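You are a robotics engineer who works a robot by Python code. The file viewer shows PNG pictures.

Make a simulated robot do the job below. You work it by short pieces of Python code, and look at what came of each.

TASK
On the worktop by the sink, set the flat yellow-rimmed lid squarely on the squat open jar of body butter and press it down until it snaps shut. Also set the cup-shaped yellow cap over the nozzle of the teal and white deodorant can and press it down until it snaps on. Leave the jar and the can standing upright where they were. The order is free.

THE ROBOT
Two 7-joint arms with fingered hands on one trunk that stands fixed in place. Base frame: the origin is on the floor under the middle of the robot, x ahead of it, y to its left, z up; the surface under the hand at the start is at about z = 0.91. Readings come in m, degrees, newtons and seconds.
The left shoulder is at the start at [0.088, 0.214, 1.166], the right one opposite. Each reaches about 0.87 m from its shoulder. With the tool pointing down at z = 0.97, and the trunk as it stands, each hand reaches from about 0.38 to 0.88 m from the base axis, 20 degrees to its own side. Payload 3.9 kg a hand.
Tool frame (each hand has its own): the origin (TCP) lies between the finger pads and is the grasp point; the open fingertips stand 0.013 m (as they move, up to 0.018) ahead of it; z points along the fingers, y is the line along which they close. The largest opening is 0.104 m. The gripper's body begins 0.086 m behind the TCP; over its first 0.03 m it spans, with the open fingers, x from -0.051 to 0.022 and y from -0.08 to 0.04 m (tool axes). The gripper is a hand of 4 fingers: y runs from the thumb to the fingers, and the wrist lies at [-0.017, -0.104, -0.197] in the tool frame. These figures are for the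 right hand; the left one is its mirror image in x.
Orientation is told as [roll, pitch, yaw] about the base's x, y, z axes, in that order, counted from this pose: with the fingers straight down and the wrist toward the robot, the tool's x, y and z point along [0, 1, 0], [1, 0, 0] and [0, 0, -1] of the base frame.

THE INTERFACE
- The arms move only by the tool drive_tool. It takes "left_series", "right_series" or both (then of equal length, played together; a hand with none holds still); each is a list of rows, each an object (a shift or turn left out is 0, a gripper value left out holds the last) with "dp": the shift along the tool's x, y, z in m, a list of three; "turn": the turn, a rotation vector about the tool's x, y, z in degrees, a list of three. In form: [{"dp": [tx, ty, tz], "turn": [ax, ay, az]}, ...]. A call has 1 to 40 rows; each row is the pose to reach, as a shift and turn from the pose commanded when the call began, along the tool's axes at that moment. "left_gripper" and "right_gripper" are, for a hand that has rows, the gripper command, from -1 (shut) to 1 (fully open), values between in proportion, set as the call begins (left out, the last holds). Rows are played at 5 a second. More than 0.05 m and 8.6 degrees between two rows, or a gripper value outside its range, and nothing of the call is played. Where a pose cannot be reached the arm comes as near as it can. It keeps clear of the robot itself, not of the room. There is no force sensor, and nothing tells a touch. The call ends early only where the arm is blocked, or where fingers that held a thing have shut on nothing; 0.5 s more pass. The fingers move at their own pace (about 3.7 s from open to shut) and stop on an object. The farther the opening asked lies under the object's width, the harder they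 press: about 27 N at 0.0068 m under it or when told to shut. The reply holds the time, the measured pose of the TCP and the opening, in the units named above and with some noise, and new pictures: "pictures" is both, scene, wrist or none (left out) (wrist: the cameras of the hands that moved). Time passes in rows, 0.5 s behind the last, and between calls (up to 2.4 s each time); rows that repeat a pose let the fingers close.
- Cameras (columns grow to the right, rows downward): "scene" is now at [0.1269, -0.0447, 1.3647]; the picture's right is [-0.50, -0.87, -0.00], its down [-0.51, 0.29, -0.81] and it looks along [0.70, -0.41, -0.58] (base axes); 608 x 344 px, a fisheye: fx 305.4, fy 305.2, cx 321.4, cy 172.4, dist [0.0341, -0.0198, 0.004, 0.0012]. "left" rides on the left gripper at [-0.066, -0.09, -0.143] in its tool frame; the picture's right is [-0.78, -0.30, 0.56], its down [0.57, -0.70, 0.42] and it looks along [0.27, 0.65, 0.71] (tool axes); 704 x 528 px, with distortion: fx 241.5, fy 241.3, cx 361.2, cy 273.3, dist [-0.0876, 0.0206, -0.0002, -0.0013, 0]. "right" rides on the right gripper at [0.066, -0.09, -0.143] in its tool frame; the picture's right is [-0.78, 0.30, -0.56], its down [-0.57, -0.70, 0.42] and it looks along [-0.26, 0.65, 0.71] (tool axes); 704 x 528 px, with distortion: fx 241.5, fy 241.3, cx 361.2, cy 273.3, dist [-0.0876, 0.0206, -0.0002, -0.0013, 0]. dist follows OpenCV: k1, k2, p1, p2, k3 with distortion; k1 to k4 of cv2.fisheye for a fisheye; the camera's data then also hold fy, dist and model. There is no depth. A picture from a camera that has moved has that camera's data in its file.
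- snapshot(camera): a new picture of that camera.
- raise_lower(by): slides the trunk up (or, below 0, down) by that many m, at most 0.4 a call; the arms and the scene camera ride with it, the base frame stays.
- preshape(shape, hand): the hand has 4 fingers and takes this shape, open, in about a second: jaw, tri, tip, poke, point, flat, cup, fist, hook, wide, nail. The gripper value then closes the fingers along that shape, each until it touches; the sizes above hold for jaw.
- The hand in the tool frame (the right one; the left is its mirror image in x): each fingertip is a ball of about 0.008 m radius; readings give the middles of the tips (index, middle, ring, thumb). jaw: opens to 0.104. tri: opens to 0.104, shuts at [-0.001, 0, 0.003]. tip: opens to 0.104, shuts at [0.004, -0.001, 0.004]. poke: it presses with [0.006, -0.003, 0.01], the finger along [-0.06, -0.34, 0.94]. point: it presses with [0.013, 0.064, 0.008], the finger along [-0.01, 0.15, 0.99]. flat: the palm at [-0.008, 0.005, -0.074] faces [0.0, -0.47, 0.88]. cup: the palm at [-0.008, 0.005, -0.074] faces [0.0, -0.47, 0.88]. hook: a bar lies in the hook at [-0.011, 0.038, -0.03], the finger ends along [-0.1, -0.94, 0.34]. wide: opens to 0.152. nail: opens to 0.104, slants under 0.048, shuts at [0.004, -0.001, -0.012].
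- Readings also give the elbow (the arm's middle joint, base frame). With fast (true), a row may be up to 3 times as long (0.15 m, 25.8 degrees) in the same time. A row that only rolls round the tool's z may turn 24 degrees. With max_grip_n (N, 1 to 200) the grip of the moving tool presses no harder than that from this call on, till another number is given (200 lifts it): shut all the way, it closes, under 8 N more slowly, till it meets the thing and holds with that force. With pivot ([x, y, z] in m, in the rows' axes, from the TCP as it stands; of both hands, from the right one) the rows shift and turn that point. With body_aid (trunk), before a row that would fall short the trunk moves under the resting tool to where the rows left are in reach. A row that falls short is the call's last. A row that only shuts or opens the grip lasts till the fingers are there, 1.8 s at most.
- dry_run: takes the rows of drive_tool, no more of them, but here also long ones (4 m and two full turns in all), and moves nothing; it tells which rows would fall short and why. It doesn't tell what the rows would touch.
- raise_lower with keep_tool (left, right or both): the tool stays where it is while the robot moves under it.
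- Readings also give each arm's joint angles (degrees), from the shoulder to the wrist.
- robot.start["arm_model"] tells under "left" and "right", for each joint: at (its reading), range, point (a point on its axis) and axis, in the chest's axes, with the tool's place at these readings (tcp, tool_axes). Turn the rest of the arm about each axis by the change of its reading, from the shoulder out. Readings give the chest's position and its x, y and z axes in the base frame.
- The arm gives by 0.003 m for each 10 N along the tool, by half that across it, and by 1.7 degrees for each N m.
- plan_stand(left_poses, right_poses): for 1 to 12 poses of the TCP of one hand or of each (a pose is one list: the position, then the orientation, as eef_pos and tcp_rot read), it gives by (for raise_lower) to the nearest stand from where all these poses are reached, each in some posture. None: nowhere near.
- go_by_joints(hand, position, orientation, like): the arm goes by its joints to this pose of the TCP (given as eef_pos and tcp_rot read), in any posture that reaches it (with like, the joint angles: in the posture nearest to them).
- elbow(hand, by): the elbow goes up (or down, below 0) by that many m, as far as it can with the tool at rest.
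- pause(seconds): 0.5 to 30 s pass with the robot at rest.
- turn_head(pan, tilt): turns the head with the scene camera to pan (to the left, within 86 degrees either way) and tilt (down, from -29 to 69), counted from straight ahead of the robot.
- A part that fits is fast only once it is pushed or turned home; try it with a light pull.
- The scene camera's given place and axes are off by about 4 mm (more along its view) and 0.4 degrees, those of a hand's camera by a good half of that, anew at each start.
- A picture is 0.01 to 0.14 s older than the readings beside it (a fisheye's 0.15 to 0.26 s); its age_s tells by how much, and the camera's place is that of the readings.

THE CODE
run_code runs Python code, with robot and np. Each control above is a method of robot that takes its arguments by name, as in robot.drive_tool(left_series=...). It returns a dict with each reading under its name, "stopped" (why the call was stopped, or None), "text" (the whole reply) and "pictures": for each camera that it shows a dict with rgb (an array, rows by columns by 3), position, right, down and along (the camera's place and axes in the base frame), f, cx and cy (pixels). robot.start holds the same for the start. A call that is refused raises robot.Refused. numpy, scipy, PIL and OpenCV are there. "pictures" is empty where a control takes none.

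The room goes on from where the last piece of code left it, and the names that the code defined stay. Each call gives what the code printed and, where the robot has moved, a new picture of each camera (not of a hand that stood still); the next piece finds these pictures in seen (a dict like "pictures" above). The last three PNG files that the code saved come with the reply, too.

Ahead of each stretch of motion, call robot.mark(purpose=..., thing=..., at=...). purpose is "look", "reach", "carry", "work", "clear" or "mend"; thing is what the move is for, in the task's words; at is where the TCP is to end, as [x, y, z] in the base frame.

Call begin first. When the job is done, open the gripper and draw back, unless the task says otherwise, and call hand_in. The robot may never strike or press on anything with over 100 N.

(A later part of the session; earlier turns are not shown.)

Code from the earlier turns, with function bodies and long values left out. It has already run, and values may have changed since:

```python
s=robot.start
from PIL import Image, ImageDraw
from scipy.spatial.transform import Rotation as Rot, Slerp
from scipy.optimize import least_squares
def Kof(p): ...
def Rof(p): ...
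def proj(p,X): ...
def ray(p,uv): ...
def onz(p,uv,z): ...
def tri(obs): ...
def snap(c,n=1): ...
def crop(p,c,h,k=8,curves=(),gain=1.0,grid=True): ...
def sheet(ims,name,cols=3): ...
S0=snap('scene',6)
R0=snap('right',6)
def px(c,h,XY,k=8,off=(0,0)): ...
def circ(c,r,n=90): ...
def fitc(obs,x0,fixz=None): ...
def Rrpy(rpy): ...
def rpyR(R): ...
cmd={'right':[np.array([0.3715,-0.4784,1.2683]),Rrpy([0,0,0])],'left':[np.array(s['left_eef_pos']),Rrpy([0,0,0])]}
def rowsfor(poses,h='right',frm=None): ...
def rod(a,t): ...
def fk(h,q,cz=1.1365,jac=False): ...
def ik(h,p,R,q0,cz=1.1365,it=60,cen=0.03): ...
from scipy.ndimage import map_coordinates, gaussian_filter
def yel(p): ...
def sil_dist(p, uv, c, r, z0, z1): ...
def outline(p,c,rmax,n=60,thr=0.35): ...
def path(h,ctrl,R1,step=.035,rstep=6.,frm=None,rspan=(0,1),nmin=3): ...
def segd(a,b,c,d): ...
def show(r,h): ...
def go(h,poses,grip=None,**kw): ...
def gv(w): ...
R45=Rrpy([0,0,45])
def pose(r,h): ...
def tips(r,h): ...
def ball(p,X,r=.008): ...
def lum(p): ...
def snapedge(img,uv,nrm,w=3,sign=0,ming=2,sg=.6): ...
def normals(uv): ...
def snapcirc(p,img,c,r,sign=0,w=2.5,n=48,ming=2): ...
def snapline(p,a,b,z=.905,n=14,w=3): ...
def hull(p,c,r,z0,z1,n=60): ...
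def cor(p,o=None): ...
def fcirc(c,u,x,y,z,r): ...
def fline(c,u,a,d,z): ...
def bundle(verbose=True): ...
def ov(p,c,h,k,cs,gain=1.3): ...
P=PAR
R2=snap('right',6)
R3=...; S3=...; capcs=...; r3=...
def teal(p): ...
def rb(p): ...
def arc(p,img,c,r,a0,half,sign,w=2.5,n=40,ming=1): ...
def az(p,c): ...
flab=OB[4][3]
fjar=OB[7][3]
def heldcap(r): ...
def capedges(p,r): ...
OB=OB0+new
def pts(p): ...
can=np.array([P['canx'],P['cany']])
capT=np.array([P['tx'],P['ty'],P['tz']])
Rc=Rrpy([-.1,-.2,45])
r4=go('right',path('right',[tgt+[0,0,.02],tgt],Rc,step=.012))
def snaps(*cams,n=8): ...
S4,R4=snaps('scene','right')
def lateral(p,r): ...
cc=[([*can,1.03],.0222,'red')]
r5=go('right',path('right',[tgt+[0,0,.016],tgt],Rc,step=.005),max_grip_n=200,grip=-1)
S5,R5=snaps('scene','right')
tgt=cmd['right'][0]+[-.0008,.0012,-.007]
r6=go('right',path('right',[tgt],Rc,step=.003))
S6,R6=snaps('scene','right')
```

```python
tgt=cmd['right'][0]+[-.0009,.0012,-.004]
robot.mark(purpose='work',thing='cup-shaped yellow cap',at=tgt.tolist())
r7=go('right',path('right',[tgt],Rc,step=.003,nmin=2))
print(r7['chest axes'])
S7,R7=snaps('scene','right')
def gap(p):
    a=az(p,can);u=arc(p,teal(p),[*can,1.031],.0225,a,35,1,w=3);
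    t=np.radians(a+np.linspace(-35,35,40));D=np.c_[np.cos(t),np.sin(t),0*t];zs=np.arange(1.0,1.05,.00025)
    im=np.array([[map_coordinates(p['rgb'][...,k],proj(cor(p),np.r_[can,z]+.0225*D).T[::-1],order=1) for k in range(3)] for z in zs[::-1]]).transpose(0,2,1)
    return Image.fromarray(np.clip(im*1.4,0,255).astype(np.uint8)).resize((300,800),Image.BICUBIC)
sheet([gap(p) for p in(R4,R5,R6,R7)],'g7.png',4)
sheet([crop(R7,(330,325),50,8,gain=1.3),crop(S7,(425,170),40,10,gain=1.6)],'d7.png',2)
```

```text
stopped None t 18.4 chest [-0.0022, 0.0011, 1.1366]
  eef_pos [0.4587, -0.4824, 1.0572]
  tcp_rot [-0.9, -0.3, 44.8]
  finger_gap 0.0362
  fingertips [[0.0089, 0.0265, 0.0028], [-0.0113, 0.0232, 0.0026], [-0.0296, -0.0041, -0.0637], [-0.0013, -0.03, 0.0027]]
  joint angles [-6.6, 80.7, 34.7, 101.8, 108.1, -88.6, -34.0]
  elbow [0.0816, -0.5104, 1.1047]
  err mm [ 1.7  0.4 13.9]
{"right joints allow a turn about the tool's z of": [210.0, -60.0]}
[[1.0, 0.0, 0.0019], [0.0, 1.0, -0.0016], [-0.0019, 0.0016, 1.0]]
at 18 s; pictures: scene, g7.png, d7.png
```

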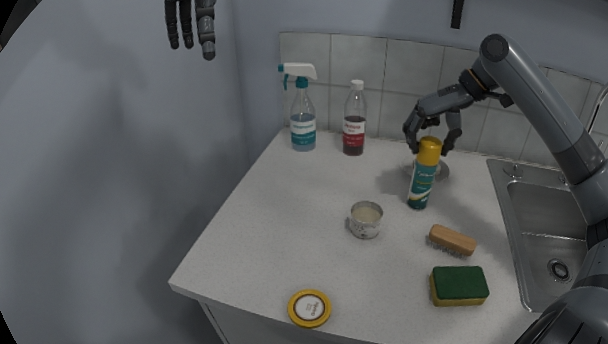

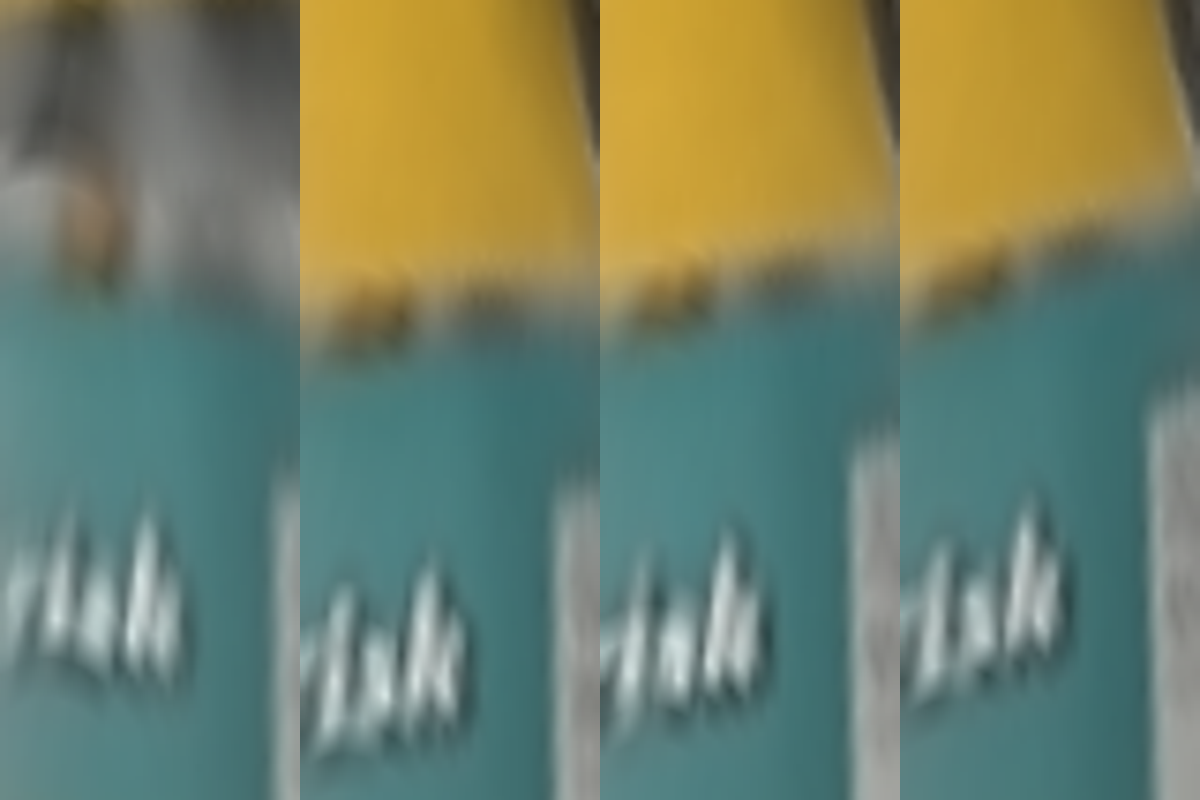

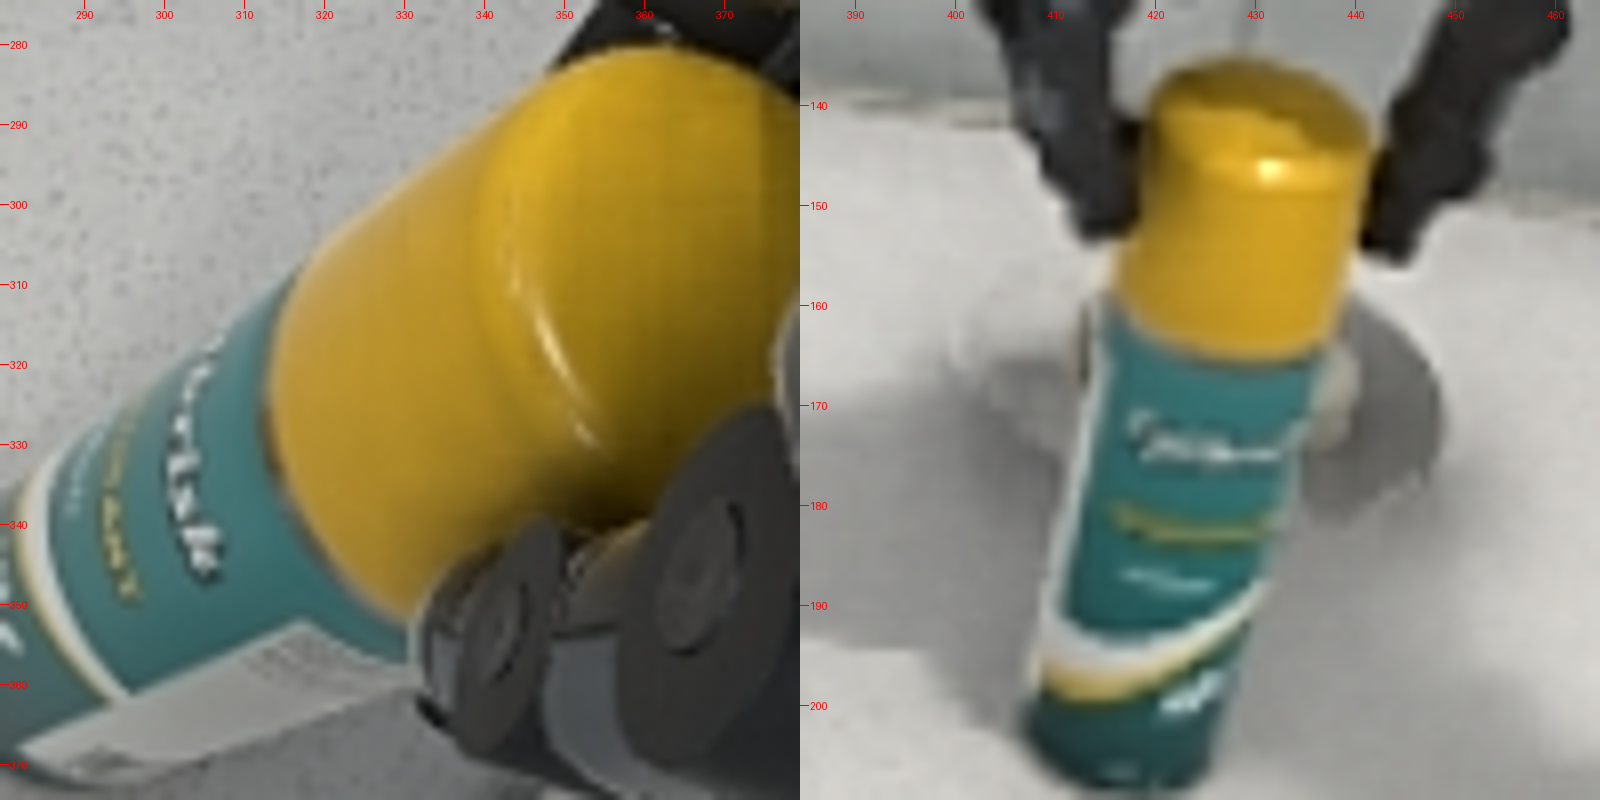

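```python
tgt=np.array([.4587,-.4852,1.0655])
robot.mark(purpose='work',thing='cup-shaped yellow cap',at=tgt.tolist())
r8=go('right',path('right',[tgt-[0,0,.008],tgt],Rc,step=.007))
S8,R8=snaps('scene','right')
sheet([crop(R5,(315,330),55,7,gain=1.3),crop(R8,(315,330),55,7,gain=1.3),crop(S4,(425,172),48,8,gain=1.6),crop(S8,(425,172),48,8,gain=1.6)],'d8.png',2)
```

```text
stopped None t 20.3 chest [-0.0001, -0.0004, 1.1371]
  eef_pos [0.4601, -0.4855, 1.0673]
  tcp_rot [-0.1, -0.2, 44.9]
  finger_gap 0.0348
  fingertips [[0.009, 0.0269, 0.0044], [-0.0114, 0.0253, 0.0033], [-0.0296, -0.0041, -0.0637], [-0.002, -0.0308, 0.0027]]
  joint angles [-5.1, 81.9, 34.6, 100.3, 109.4, -90.2, -33.6]
  elbow [0.0841, -0.5106, 1.1121]
  err mm [ 1.4 -0.3  1.8]
{"right joints allow a turn about the tool's z of": [210.0, -50.0]}
at 20 s; pictures: scene, right, d8.png
```

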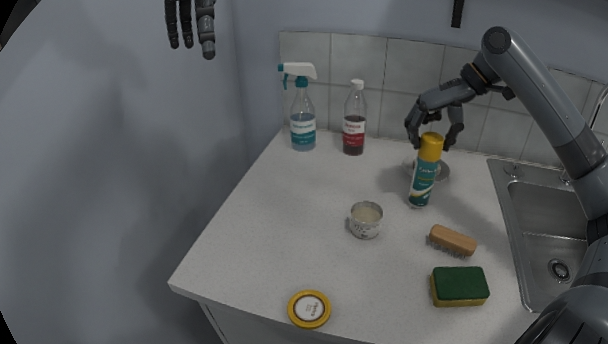

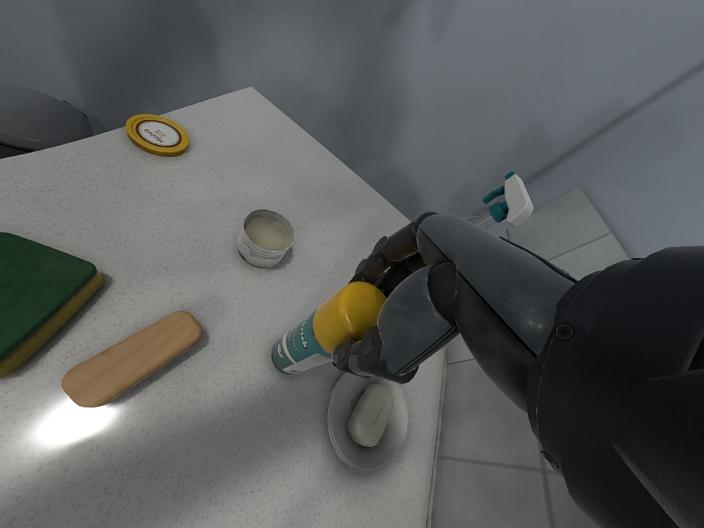

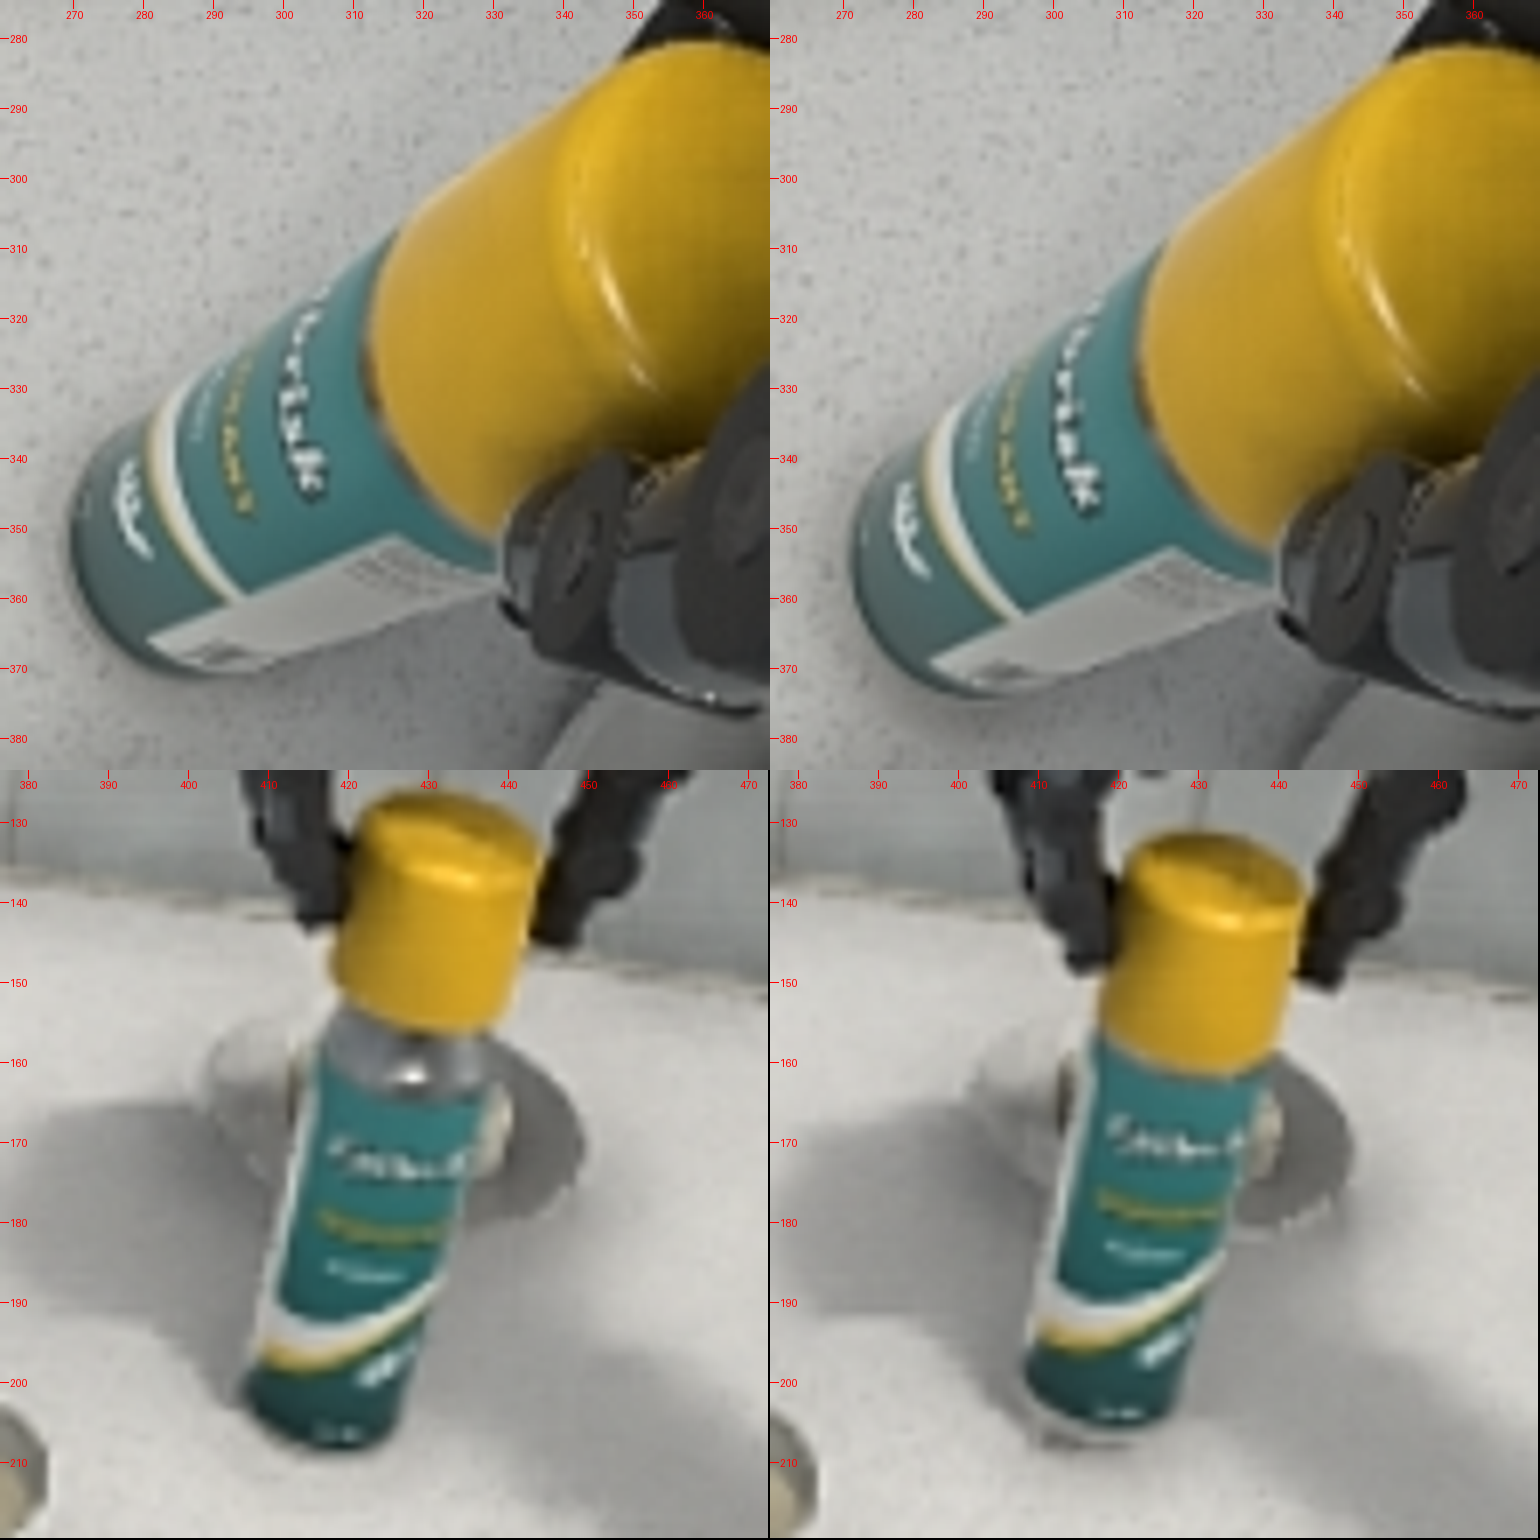

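```python
nF=np.array([np.cos(P['fa']),np.sin(P['fa']),0]);nS=np.array([np.cos(P['sa']),np.sin(P['sa']),0])
B=onz(cor(S0),[(281,129),(400,141),(480,154)],.91);print(B,B@nF)
dw=(B@nF).mean()
def onwall(p,uv,d):
    q=cor(p);D=ray(q,uv);return q['position']+D*((d-q['position']@nF)/(D@nF))[:,None]
W=onwall(R0,[(586,138),(535,253)],dw+.005);print('shelf back corner, bracket',W,W@nS)
print('bracket end',onwall(S3,[(456,27)],dw+.005))
F=onz(cor(R0),[(565,69)],W[0,2]);print(F,F@nF,F@nS)
D=ray(cor(R0),[(565,69),(597,40)]);o=cor(R0)['position'];F=o+D*((W[0]@nS-o@nS)/(D@nS))[:,None];print('shelf front corner',F,F@nF)
for t in([.459,-.485,1.14],[.42,-.49,1.14]):
    w=np.array(t)+R45@[-.017,-.104,-.197];print(w,w@nF,w@nS)
```

```text
[[ 0.9336 -0.3697  0.91  ]
 [ 0.6898 -0.6473  0.91  ]
 [ 0.5121 -0.8236  0.91  ]] [0.9211 0.9455 0.9448]
shelf back corner, bracket [[ 0.7019 -0.6305  1.4481]
 [ 0.6226 -0.7096  1.3196]] [ 0.0509 -0.0611]
bracket end [[ 0.6143 -0.7179  1.2627]]
[[ 0.5522 -0.4927  1.4481]] [0.7388] [0.0424]
shelf front corner [[ 0.5691 -0.4976  1.4502]
 [ 0.5687 -0.4972  1.4708]] [0.7543 0.7536]
[ 0.3975 -0.5706  1.337 ] 0.6846626199053351 -0.122071629138959
[ 0.3585 -0.5756  1.337 ] 0.6606602506670234 -0.15319532230385507
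at 20 s; pictures: none, as the robot has not moved
```

```python
tgt=np.array([.4580,-.4852,1.0575])
robot.mark(purpose='carry',thing='deodorant can',at=tgt.tolist())
r9=go('right',path('right',[tgt],Rc,step=.005))
park=np.array([.435,-.515,1.135])
robot.mark(purpose='clear',thing='cup-shaped yellow cap',at=park.tolist())
r=go('right',[(tgt+[0,0,.0005],Rc)]*4,grip=gv(.068))
if r['right_finger_gap']>.055:
    r10=go('right',path('right',[tgt+[0,0,.05],tgt+[0,0,.07],park],Rc,step=.025),grip=1)
    S10,R10=snaps('scene','right')
```

```text
stopped None t 21.4 chest [0.0, -0.0004, 1.1371]
  eef_pos [0.459, -0.4871, 1.0589]
  tcp_rot [-0.1, -0.2, 44.9]
  finger_gap 0.0353
  fingertips [[0.009, 0.0269, 0.0044], [-0.0114, 0.0253, 0.0033], [-0.0296, -0.0041, -0.0637], [-0.002, -0.0308, 0.0027]]
  joint angles [-5.8, 81.0, 34.6, 100.8, 108.7, -89.8, -34.0]
  elbow [0.0823, -0.5109, 1.1053]
  err mm [ 1.  -1.9  1.4]
{"right joints allow a turn about the tool's z of": [210.0, -60.0]}
stopped None t 23.3 chest [-0.0002, -0.0002, 1.1371]
  eef_pos [0.4574, -0.485, 1.0587]
  tcp_rot [-0.2, -0.2, 44.9]
  finger_gap 0.0683
  fingertips [[0.0113, 0.0414, 0.0038], [-0.0111, 0.0413, 0.004], [-0.0297, -0.0072, -0.0539], [-0.0001, -0.0428, 0.0031]]
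  joint angles [-5.8, 81.0, 34.8, 100.9, 108.7, -90.0, -33.9]
  elbow [0.0823, -0.5109, 1.1053]
  err mm [-0.6  0.2  0.7]
{"right joints allow a turn about the tool's z of": [210.0, -60.0]}
stopped None t 25.0 chest [0.0018, 0.0006, 1.1368]
  eef_pos [0.4354, -0.5178, 1.1356]
  tcp_rot [-0.2, -0.2, 45.0]
  finger_gap 0.1024
  fingertips [[0.012, 0.0537, 0.0042], [-0.0106, 0.0607, 0.0043], [-0.0297, -0.0072, -0.0539], [0.0005, -0.0603, 0.0009]]
  joint angles [-1.6, 86.9, 40.2, 91.6, 113.4, -99.7, -34.8]
  elbow [0.0899, -0.514, 1.14]
  err mm [ 0.4 -2.8  0.6]
{"right joints allow a turn about the tool's z of": [200.0, -40.0]}
at 25 s; pictures: scene, right
```

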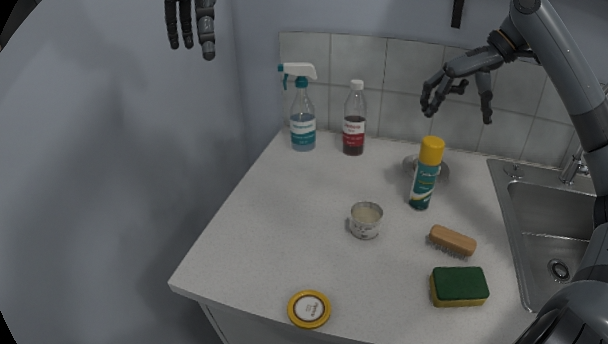

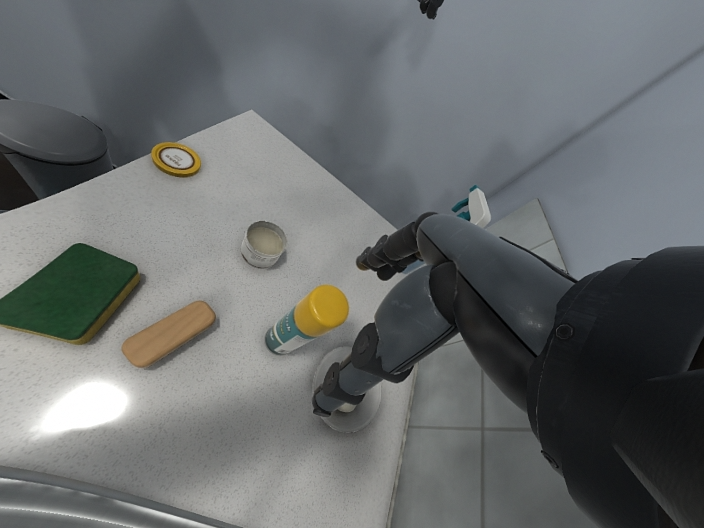

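```python
lid=np.array([P['lidx'],P['lidy']]);jar=np.array([P['jx'],P['jy']])
ims=[];im2=[]
for p in(R4,R5,R8):
    q=cor(p);uv=hull(q,lid,.0355,.910,.919);u=snapedge(p['rgb'][...,2].astype(float),uv,normals(uv),3,1)
    f=least_squares(lambda x:sil_dist(q,u,x[:2],x[2],.910,x[3]),[*lid,.0355,.919],loss='cauchy',f_scale=.0004,x_scale=.001);print(f.x,f.fun.std())
    ims.append(crop(p,proj(q,[*lid,.915])[0],38,8,gain=1.4));im2.append(crop(p,proj(q,[*jar,.94])[0],38,8,gain=1.4))
sheet(ims+im2,'e.png')
for yaw in(-20,-30,-40,-50):
    R=Rrpy([0,0,yaw])
    Q=path('left',[(.48,-.135,1.15),(*lid,1.02),(*lid,.96)],R,rspan=(0,.85))+[((*lid,.92),R),((*lid,.98),R),((*jar,1.0),R),((*jar,.95),R)]
    print(yaw,robot.dry_run(left_series=rowsfor(Q,'left'))['text'])
    q=np.array(s['left_joint angles'])
    for i,(p,R) in enumerate(Q):
        q,e=ik('left',np.array(p),R,q,it=25)
        if i in(len(Q)-4,len(Q)-1): print('   ',q.round(0),fk('left',q)[2][3])
```

```text
[ 0.356  -0.1566  0.0349  0.9179] 0.0006039691068021811
[ 0.355  -0.1554  0.035   0.9158] 0.0009453531682741685
[ 0.3555 -0.1571  0.0347  0.9181] 0.0004568022096103534
-20 left hand would fall short: row 19, 20 (row 19: the arm would meet the robot's body; short by 0.011 m and 0.0 degrees; another posture of the arm reaches the last pose; with body_aid the robot looks for a place from which the rows are in reach)
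left fingertips at the last pose, as now bent (base frame): [[0.51, -0.37, 0.947], [0.519, -0.349, 0.946], [0.527, -0.326, 0.95], [0.402, -0.318, 0.949]]
    [ 118.   24.  -93.  111. -109.   65.  -79.] [0.3464 0.1775 1.2932]
    [ 116.   -7.  -89.   51.  -96.   62. -112.] [0.3139 0.0418 1.2259]
-30 every row is in reach
left fingertips at the last pose, as now bent (base frame): [[0.504, -0.378, 0.947], [0.516, -0.359, 0.946], [0.528, -0.338, 0.95], [0.407, -0.308, 0.949]]
    [ 114.   27.  -92.  113. -112.   60.  -89.] [0.3532 0.1997 1.2835]
    [ 113.   -4.  -88.   54.  -96.   57. -121.] [0.3258 0.0578 1.2237]
-40 every row is in reach
left fingertips at the last pose, as now bent (base frame): [[0.496, -0.386, 0.947], [0.511, -0.369, 0.946], [0.527, -0.35, 0.95], [0.412, -0.3, 0.949]]
    [ 111.   31.  -92.  114. -113.   55. -100.] [0.3581 0.2209 1.2727]
    [ 111.   -1.  -87.   56.  -94.   52. -133.] [0.336  0.072  1.2178]
-50 every row is in reach
left fingertips at the last pose, as now bent (base frame): [[0.487, -0.391, 0.947], [0.505, -0.377, 0.946], [0.524, -0.362, 0.95], [0.42, -0.292, 0.949]]
    [ 108.   33.  -91.  114. -111.   49. -113.] [0.3611 0.2394 1.2623]
    [ 107.    0.  -86.   56.  -90.   49. -147.] [0.3445 0.0837 1.2074]
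at 25 s; pictures: scene, e.png
```

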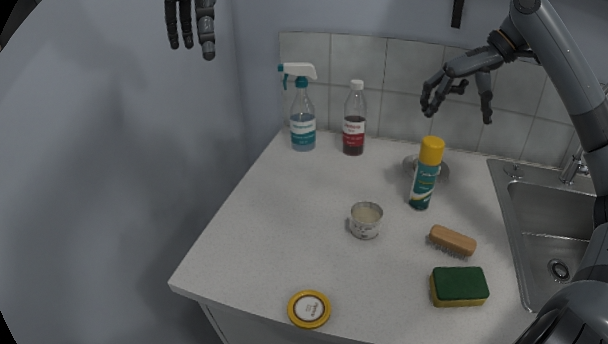

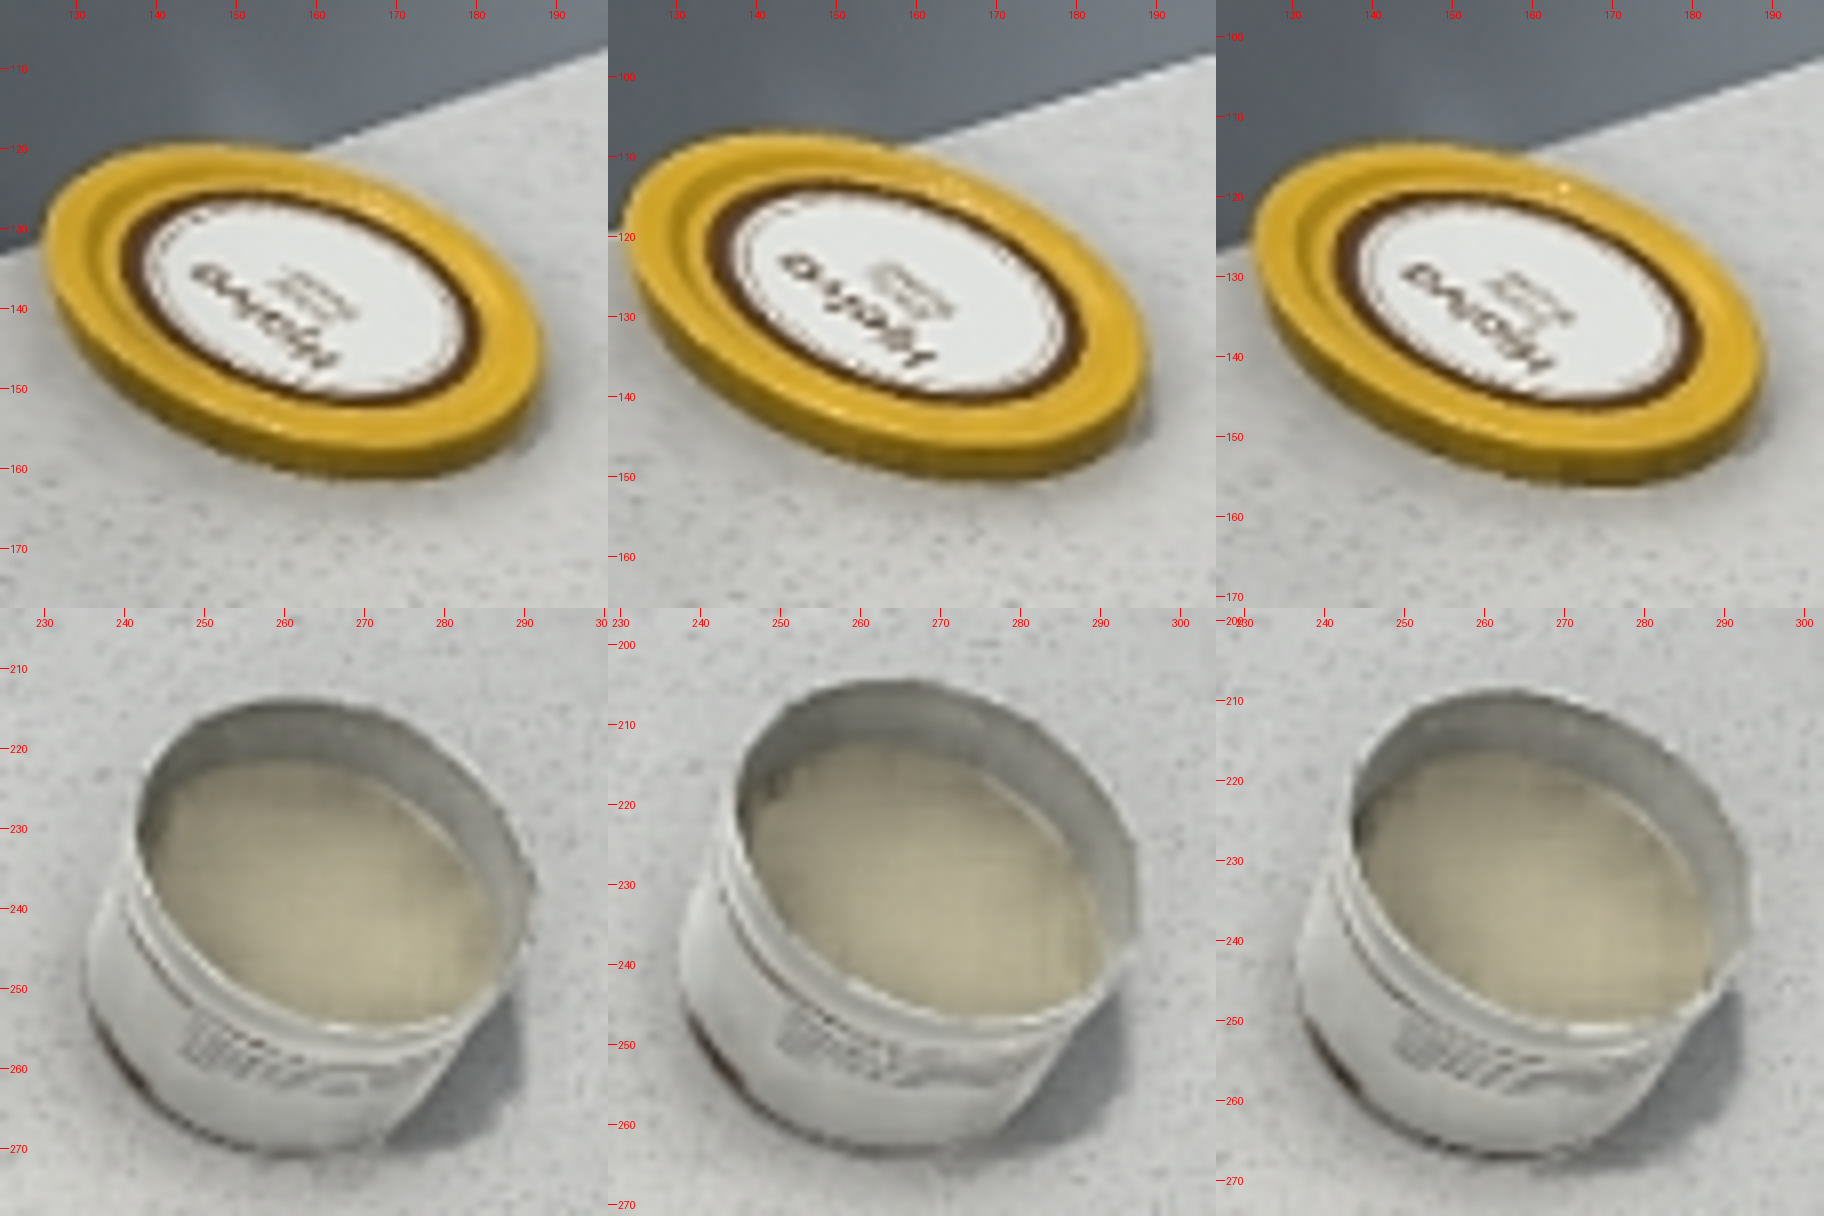

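```python
lid=np.array([.3556,-.156])
RL=Rrpy([0,0,-45])@Rot.from_rotvec([-2,0,0],degrees=True).as_matrix()
Q=path('left',[(.48,-.135,1.15),(*lid,1.02),(*lid,.945)],RL,rspan=(0,.85))
t=robot.dry_run(left_series=rowsfor(Q+[((*lid,.918),RL),((*lid,.98),RL),((*jar,1.0),RL),((*jar,.945),RL)],'left'))['text'];print(t)
if t.startswith('every'):
    robot.mark(purpose='reach',thing='flat yellow-rimmed lid',at=[*lid.tolist(),.921])
    r=robot.preshape(shape='tri',hand='left')
    r11=go('left',Q,grip=gv(.088))
    S11,R11,L11=snaps('scene','right','left')
    lc=[([*lid,.910],.035,'red'),([*lid,.919],.035,'blue'),([*lid,P['labz']],P['labr'],'lime')]
    def ovt(p,c,h,k,cs,r,gain=1.4):
        q=cor(p);return crop(p,proj(q,c)[0],h,k,[(proj(q,circ(a,rr,60)),col) for a,rr,col in cs]+[(ball(q,X),'cyan') for X in tips(r,'left')[[0,1,3]]],gain=gain)
    sheet([ovt(L11,[*lid,.93],80,5,lc,r11),ovt(S11,[*lid,.93],50,8,lc,r11),ovt(R11,[*lid,.93],50,8,lc,r11)],'d11.png',2)
```

```text
every row is in reach
left fingertips at the last pose, as now bent (base frame): [[0.492, -0.389, 0.944], [0.509, -0.373, 0.943], [0.526, -0.356, 0.947], [0.416, -0.296, 0.942]]
stopped None t 29.6 chest [-0.0008, 0.0001, 1.1362]
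  eef_pos [0.357, -0.1558, 0.9462]
  tcp_rot [0.1, -1.7, -44.9]
  finger_gap 0.0863
  fingertips [[-0.0119, 0.0518, 0.0033], [0.0116, 0.0514, 0.0035], [0.0299, -0.0066, -0.0536], [0.0002, -0.0532, 0.0035]]
  joint angles [89.7, 32.9, -72.5, 116.2, -119.8, 68.7, -117.0]
  elbow [0.3765, 0.2643, 1.1806]
  err mm [1.4 0.2 1.2]
{"left joints allow a turn about the tool's z of": [30.0, -360.0]}
at 30 s; pictures: scene, left, d11.png
```

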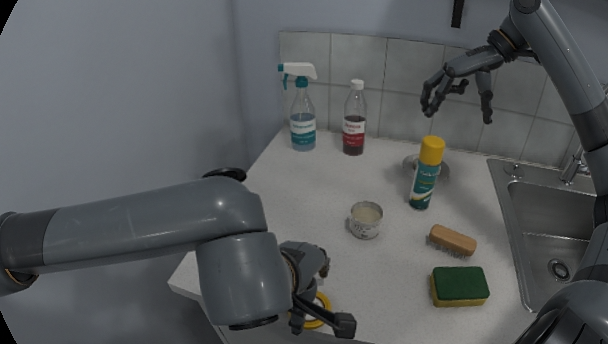

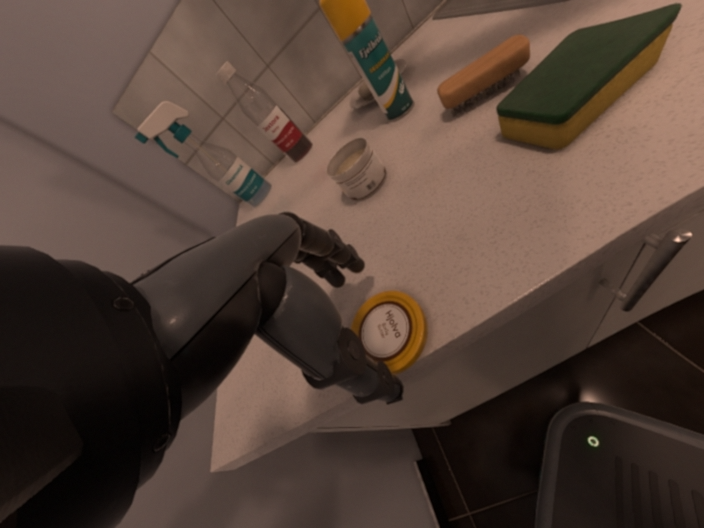

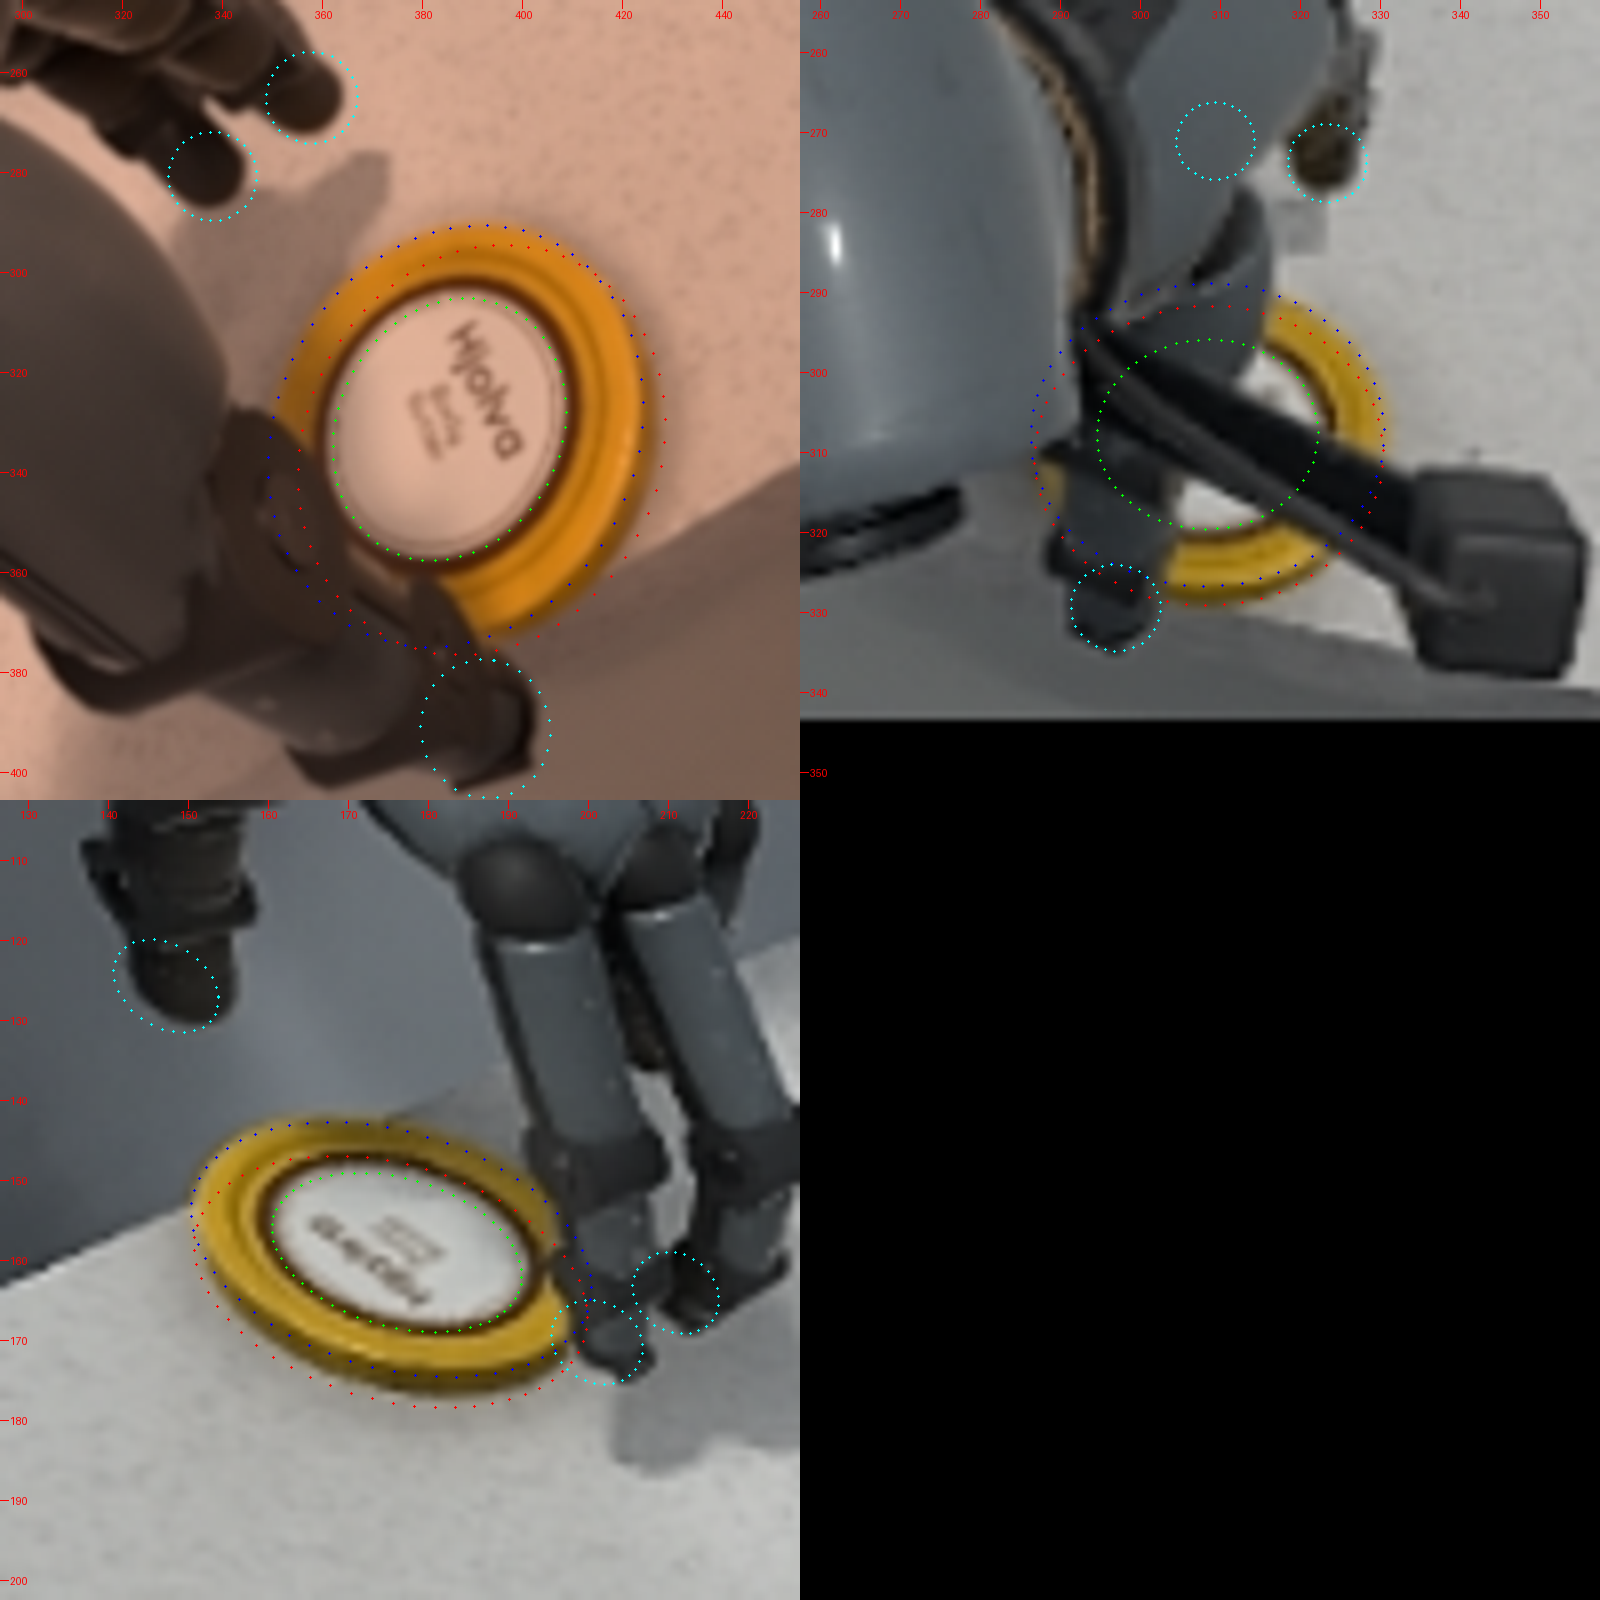

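```python
OB=[o for o in OB if not(o[0]=='side' and o[1] is R2)]
for p in(L11,R10,R4): 
    OB.append(('lab',p,snapcirc(cor(p),lum(p),[P['lidx'],P['lidy'],P['labz']],P['labr'],-1),flab))
    OB.append(('jar',p,snapcirc(cor(p),lum(p),[P['jx'],P['jy'],P['jz']],P['jr'],1,w=2),fjar))
bundle(False)
lid=np.array([P['lidx'],P['lidy']]);jar=np.array([P['jx'],P['jy']])
tgt=np.r_[lid+[-.0005,0],.918]
robot.mark(purpose='reach',thing='flat yellow-rimmed lid',at=tgt.tolist())
r12=go('left',path('left',[tgt],RL,step=.008),grip=gv(.079))
S12,R12,L12=snaps('scene','right','left')
sheet([ovt(L12,[*lid,.92],80,6,lc,r12),ovt(R12,[*lid,.92],48,10,lc,r12,1.7)],'d12.png',2)
print(tips(r12,'left'))
```

```text
scene [ 1.1 -1.6 13.4] [ 0.19 -0.22 -0.02]
right [ 2.   1.9 -3.4] [ 0.27 -0.04  0.11]
left [ 0.9  1.1 -1.3] [-0.22 -0.01 -0.24]
zt 0.9104(1.6), capx 0.4758(0.5), capy -0.0643(0.6), capr 0.0225(0.1), capz 0.9516(1.6), lidx 0.3556(0.5), lidy -0.1560(0.5), labz 0.9184(1.6), labr 0.0219(0.1), jx 0.4583(0.5), jy -0.3389(0.6), jz 0.9609(1.6), jr 0.0305(0.1), fa -0.7868(1.1), fd 0.3286(0.5), sa 0.7852(1.2), sd 0.4021(0.7), canx 0.4574(0.6), cany -0.4862(0.6), canr 0.0222(0.2), canz 1.0294(1.6), canb 0.9132(1.6), tx 0.0013(0.6), ty -0.0013(0.6), tz 0.0244(1.6)
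stopped None t 31.1 chest [-0.0013, 0.0005, 1.1363]
  eef_pos [0.3559, -0.1548, 0.9199]
  tcp_rot [0.2, -2.4, -45.0]
  finger_gap 0.0772
  fingertips [[-0.0107, 0.0468, 0.0037], [0.0106, 0.0472, 0.0032], [0.0299, -0.0066, -0.0536], [0.0002, -0.0471, 0.0033]]
  joint angles [87.8, 32.1, -75.3, 116.8, -124.4, 67.3, -114.7]
  elbow [0.3803, 0.2645, 1.1653]
  err mm [0.8 1.2 1.9]
{"left joints allow a turn about the tool's z of": [30.0, -310.0]}
[[ 0.3815 -0.1955  0.9181]
 [ 0.3968 -0.1807  0.9187]
 [ 0.3707 -0.1275  0.9733]
 [ 0.3229 -0.1215  0.9146]]
at 31 s; pictures: scene, left, d12.png
```

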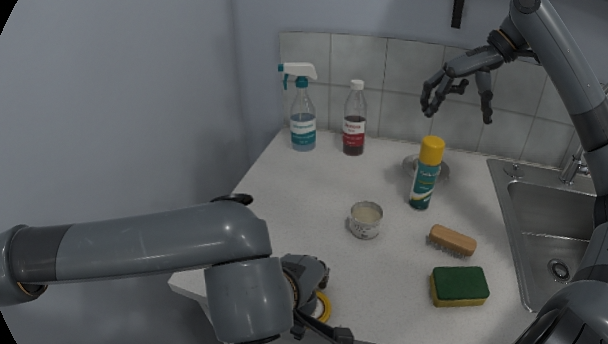

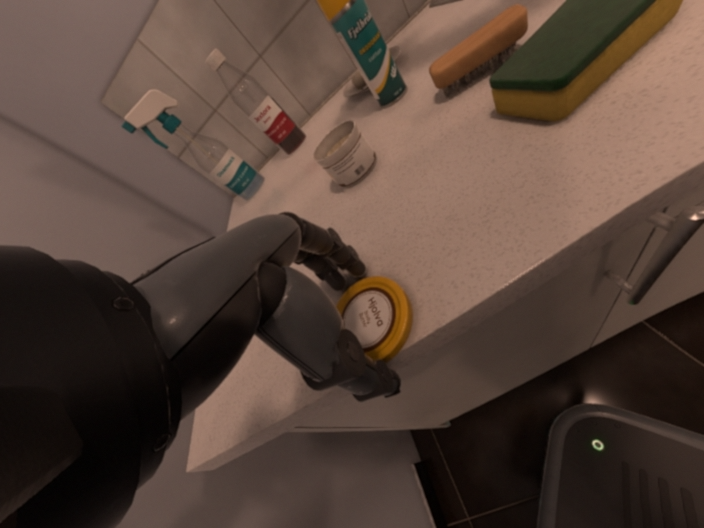

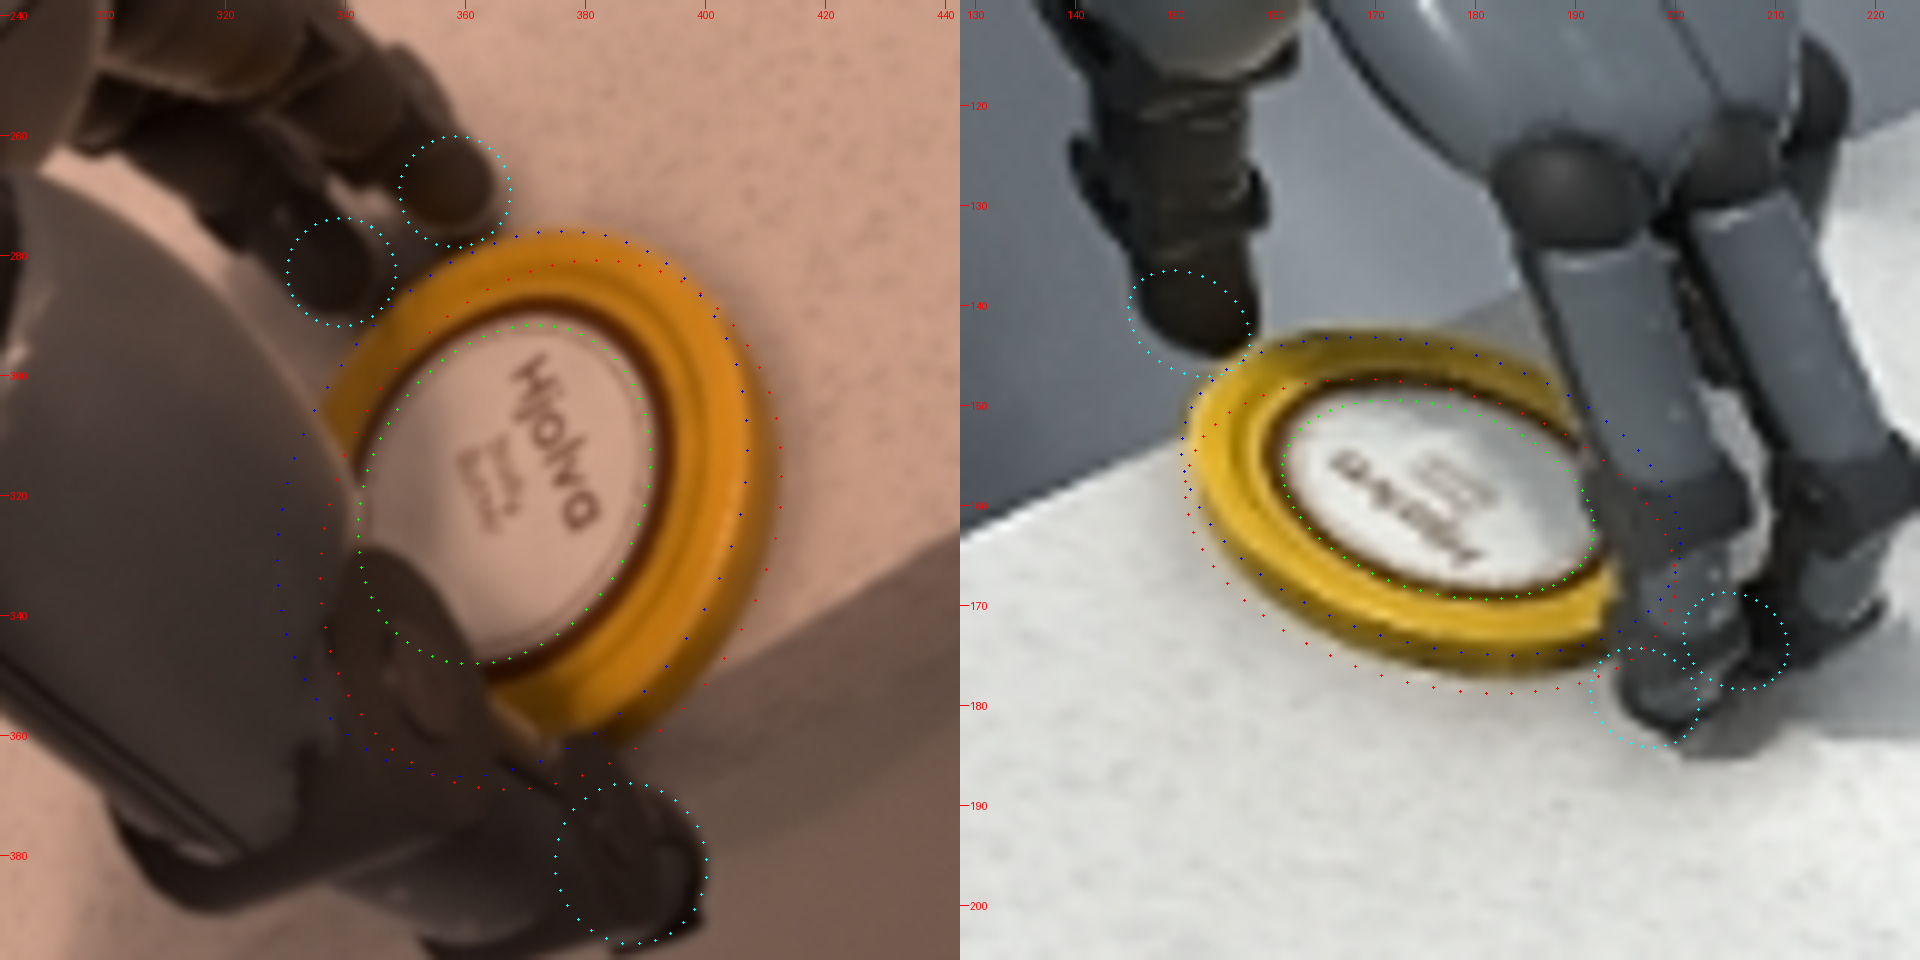

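```python
tgt=cmd['left'][0]+[0,-.0004,-.001]
robot.mark(purpose='reach',thing='flat yellow-rimmed lid',at=tgt.tolist())
r13=go('left',[(tgt,RL)]*3,grip=-1,max_grip_n=24)
S13,R13,L13=snaps('scene','right','left')
sheet([ovt(L13,[*lid,.92],80,6,lc,r13),ovt(R13,[*lid,.92],48,10,lc,r13,1.7)],'d13.png',2)
print(tips(r13,'left'))
```

```text
stopped None t 31.8 chest [-0.001, 0.0002, 1.1362]
  eef_pos [0.3571, -0.1575, 0.9208]
  tcp_rot [0.3, -2.5, -44.9]
  finger_gap 0.0672
  fingertips [[-0.0114, 0.0412, 0.0046], [0.0112, 0.0438, 0.0033], [0.0299, -0.0066, -0.0536], [-0.0004, -0.0429, 0.0026]]
  joint angles [87.9, 31.8, -75.3, 116.6, -124.7, 67.2, -114.6]
  elbow [0.3792, 0.2594, 1.168]
  err mm [ 2.  -1.1  3.8]
{"left joints allow a turn about the tool's z of": [30.0, -310.0]}
[[ 0.3784 -0.1948  0.9179]
 [ 0.3961 -0.1805  0.9195]
 [ 0.3717 -0.1302  0.9742]
 [ 0.3265 -0.1276  0.9163]]
at 32 s; pictures: scene, left, d13.png
```

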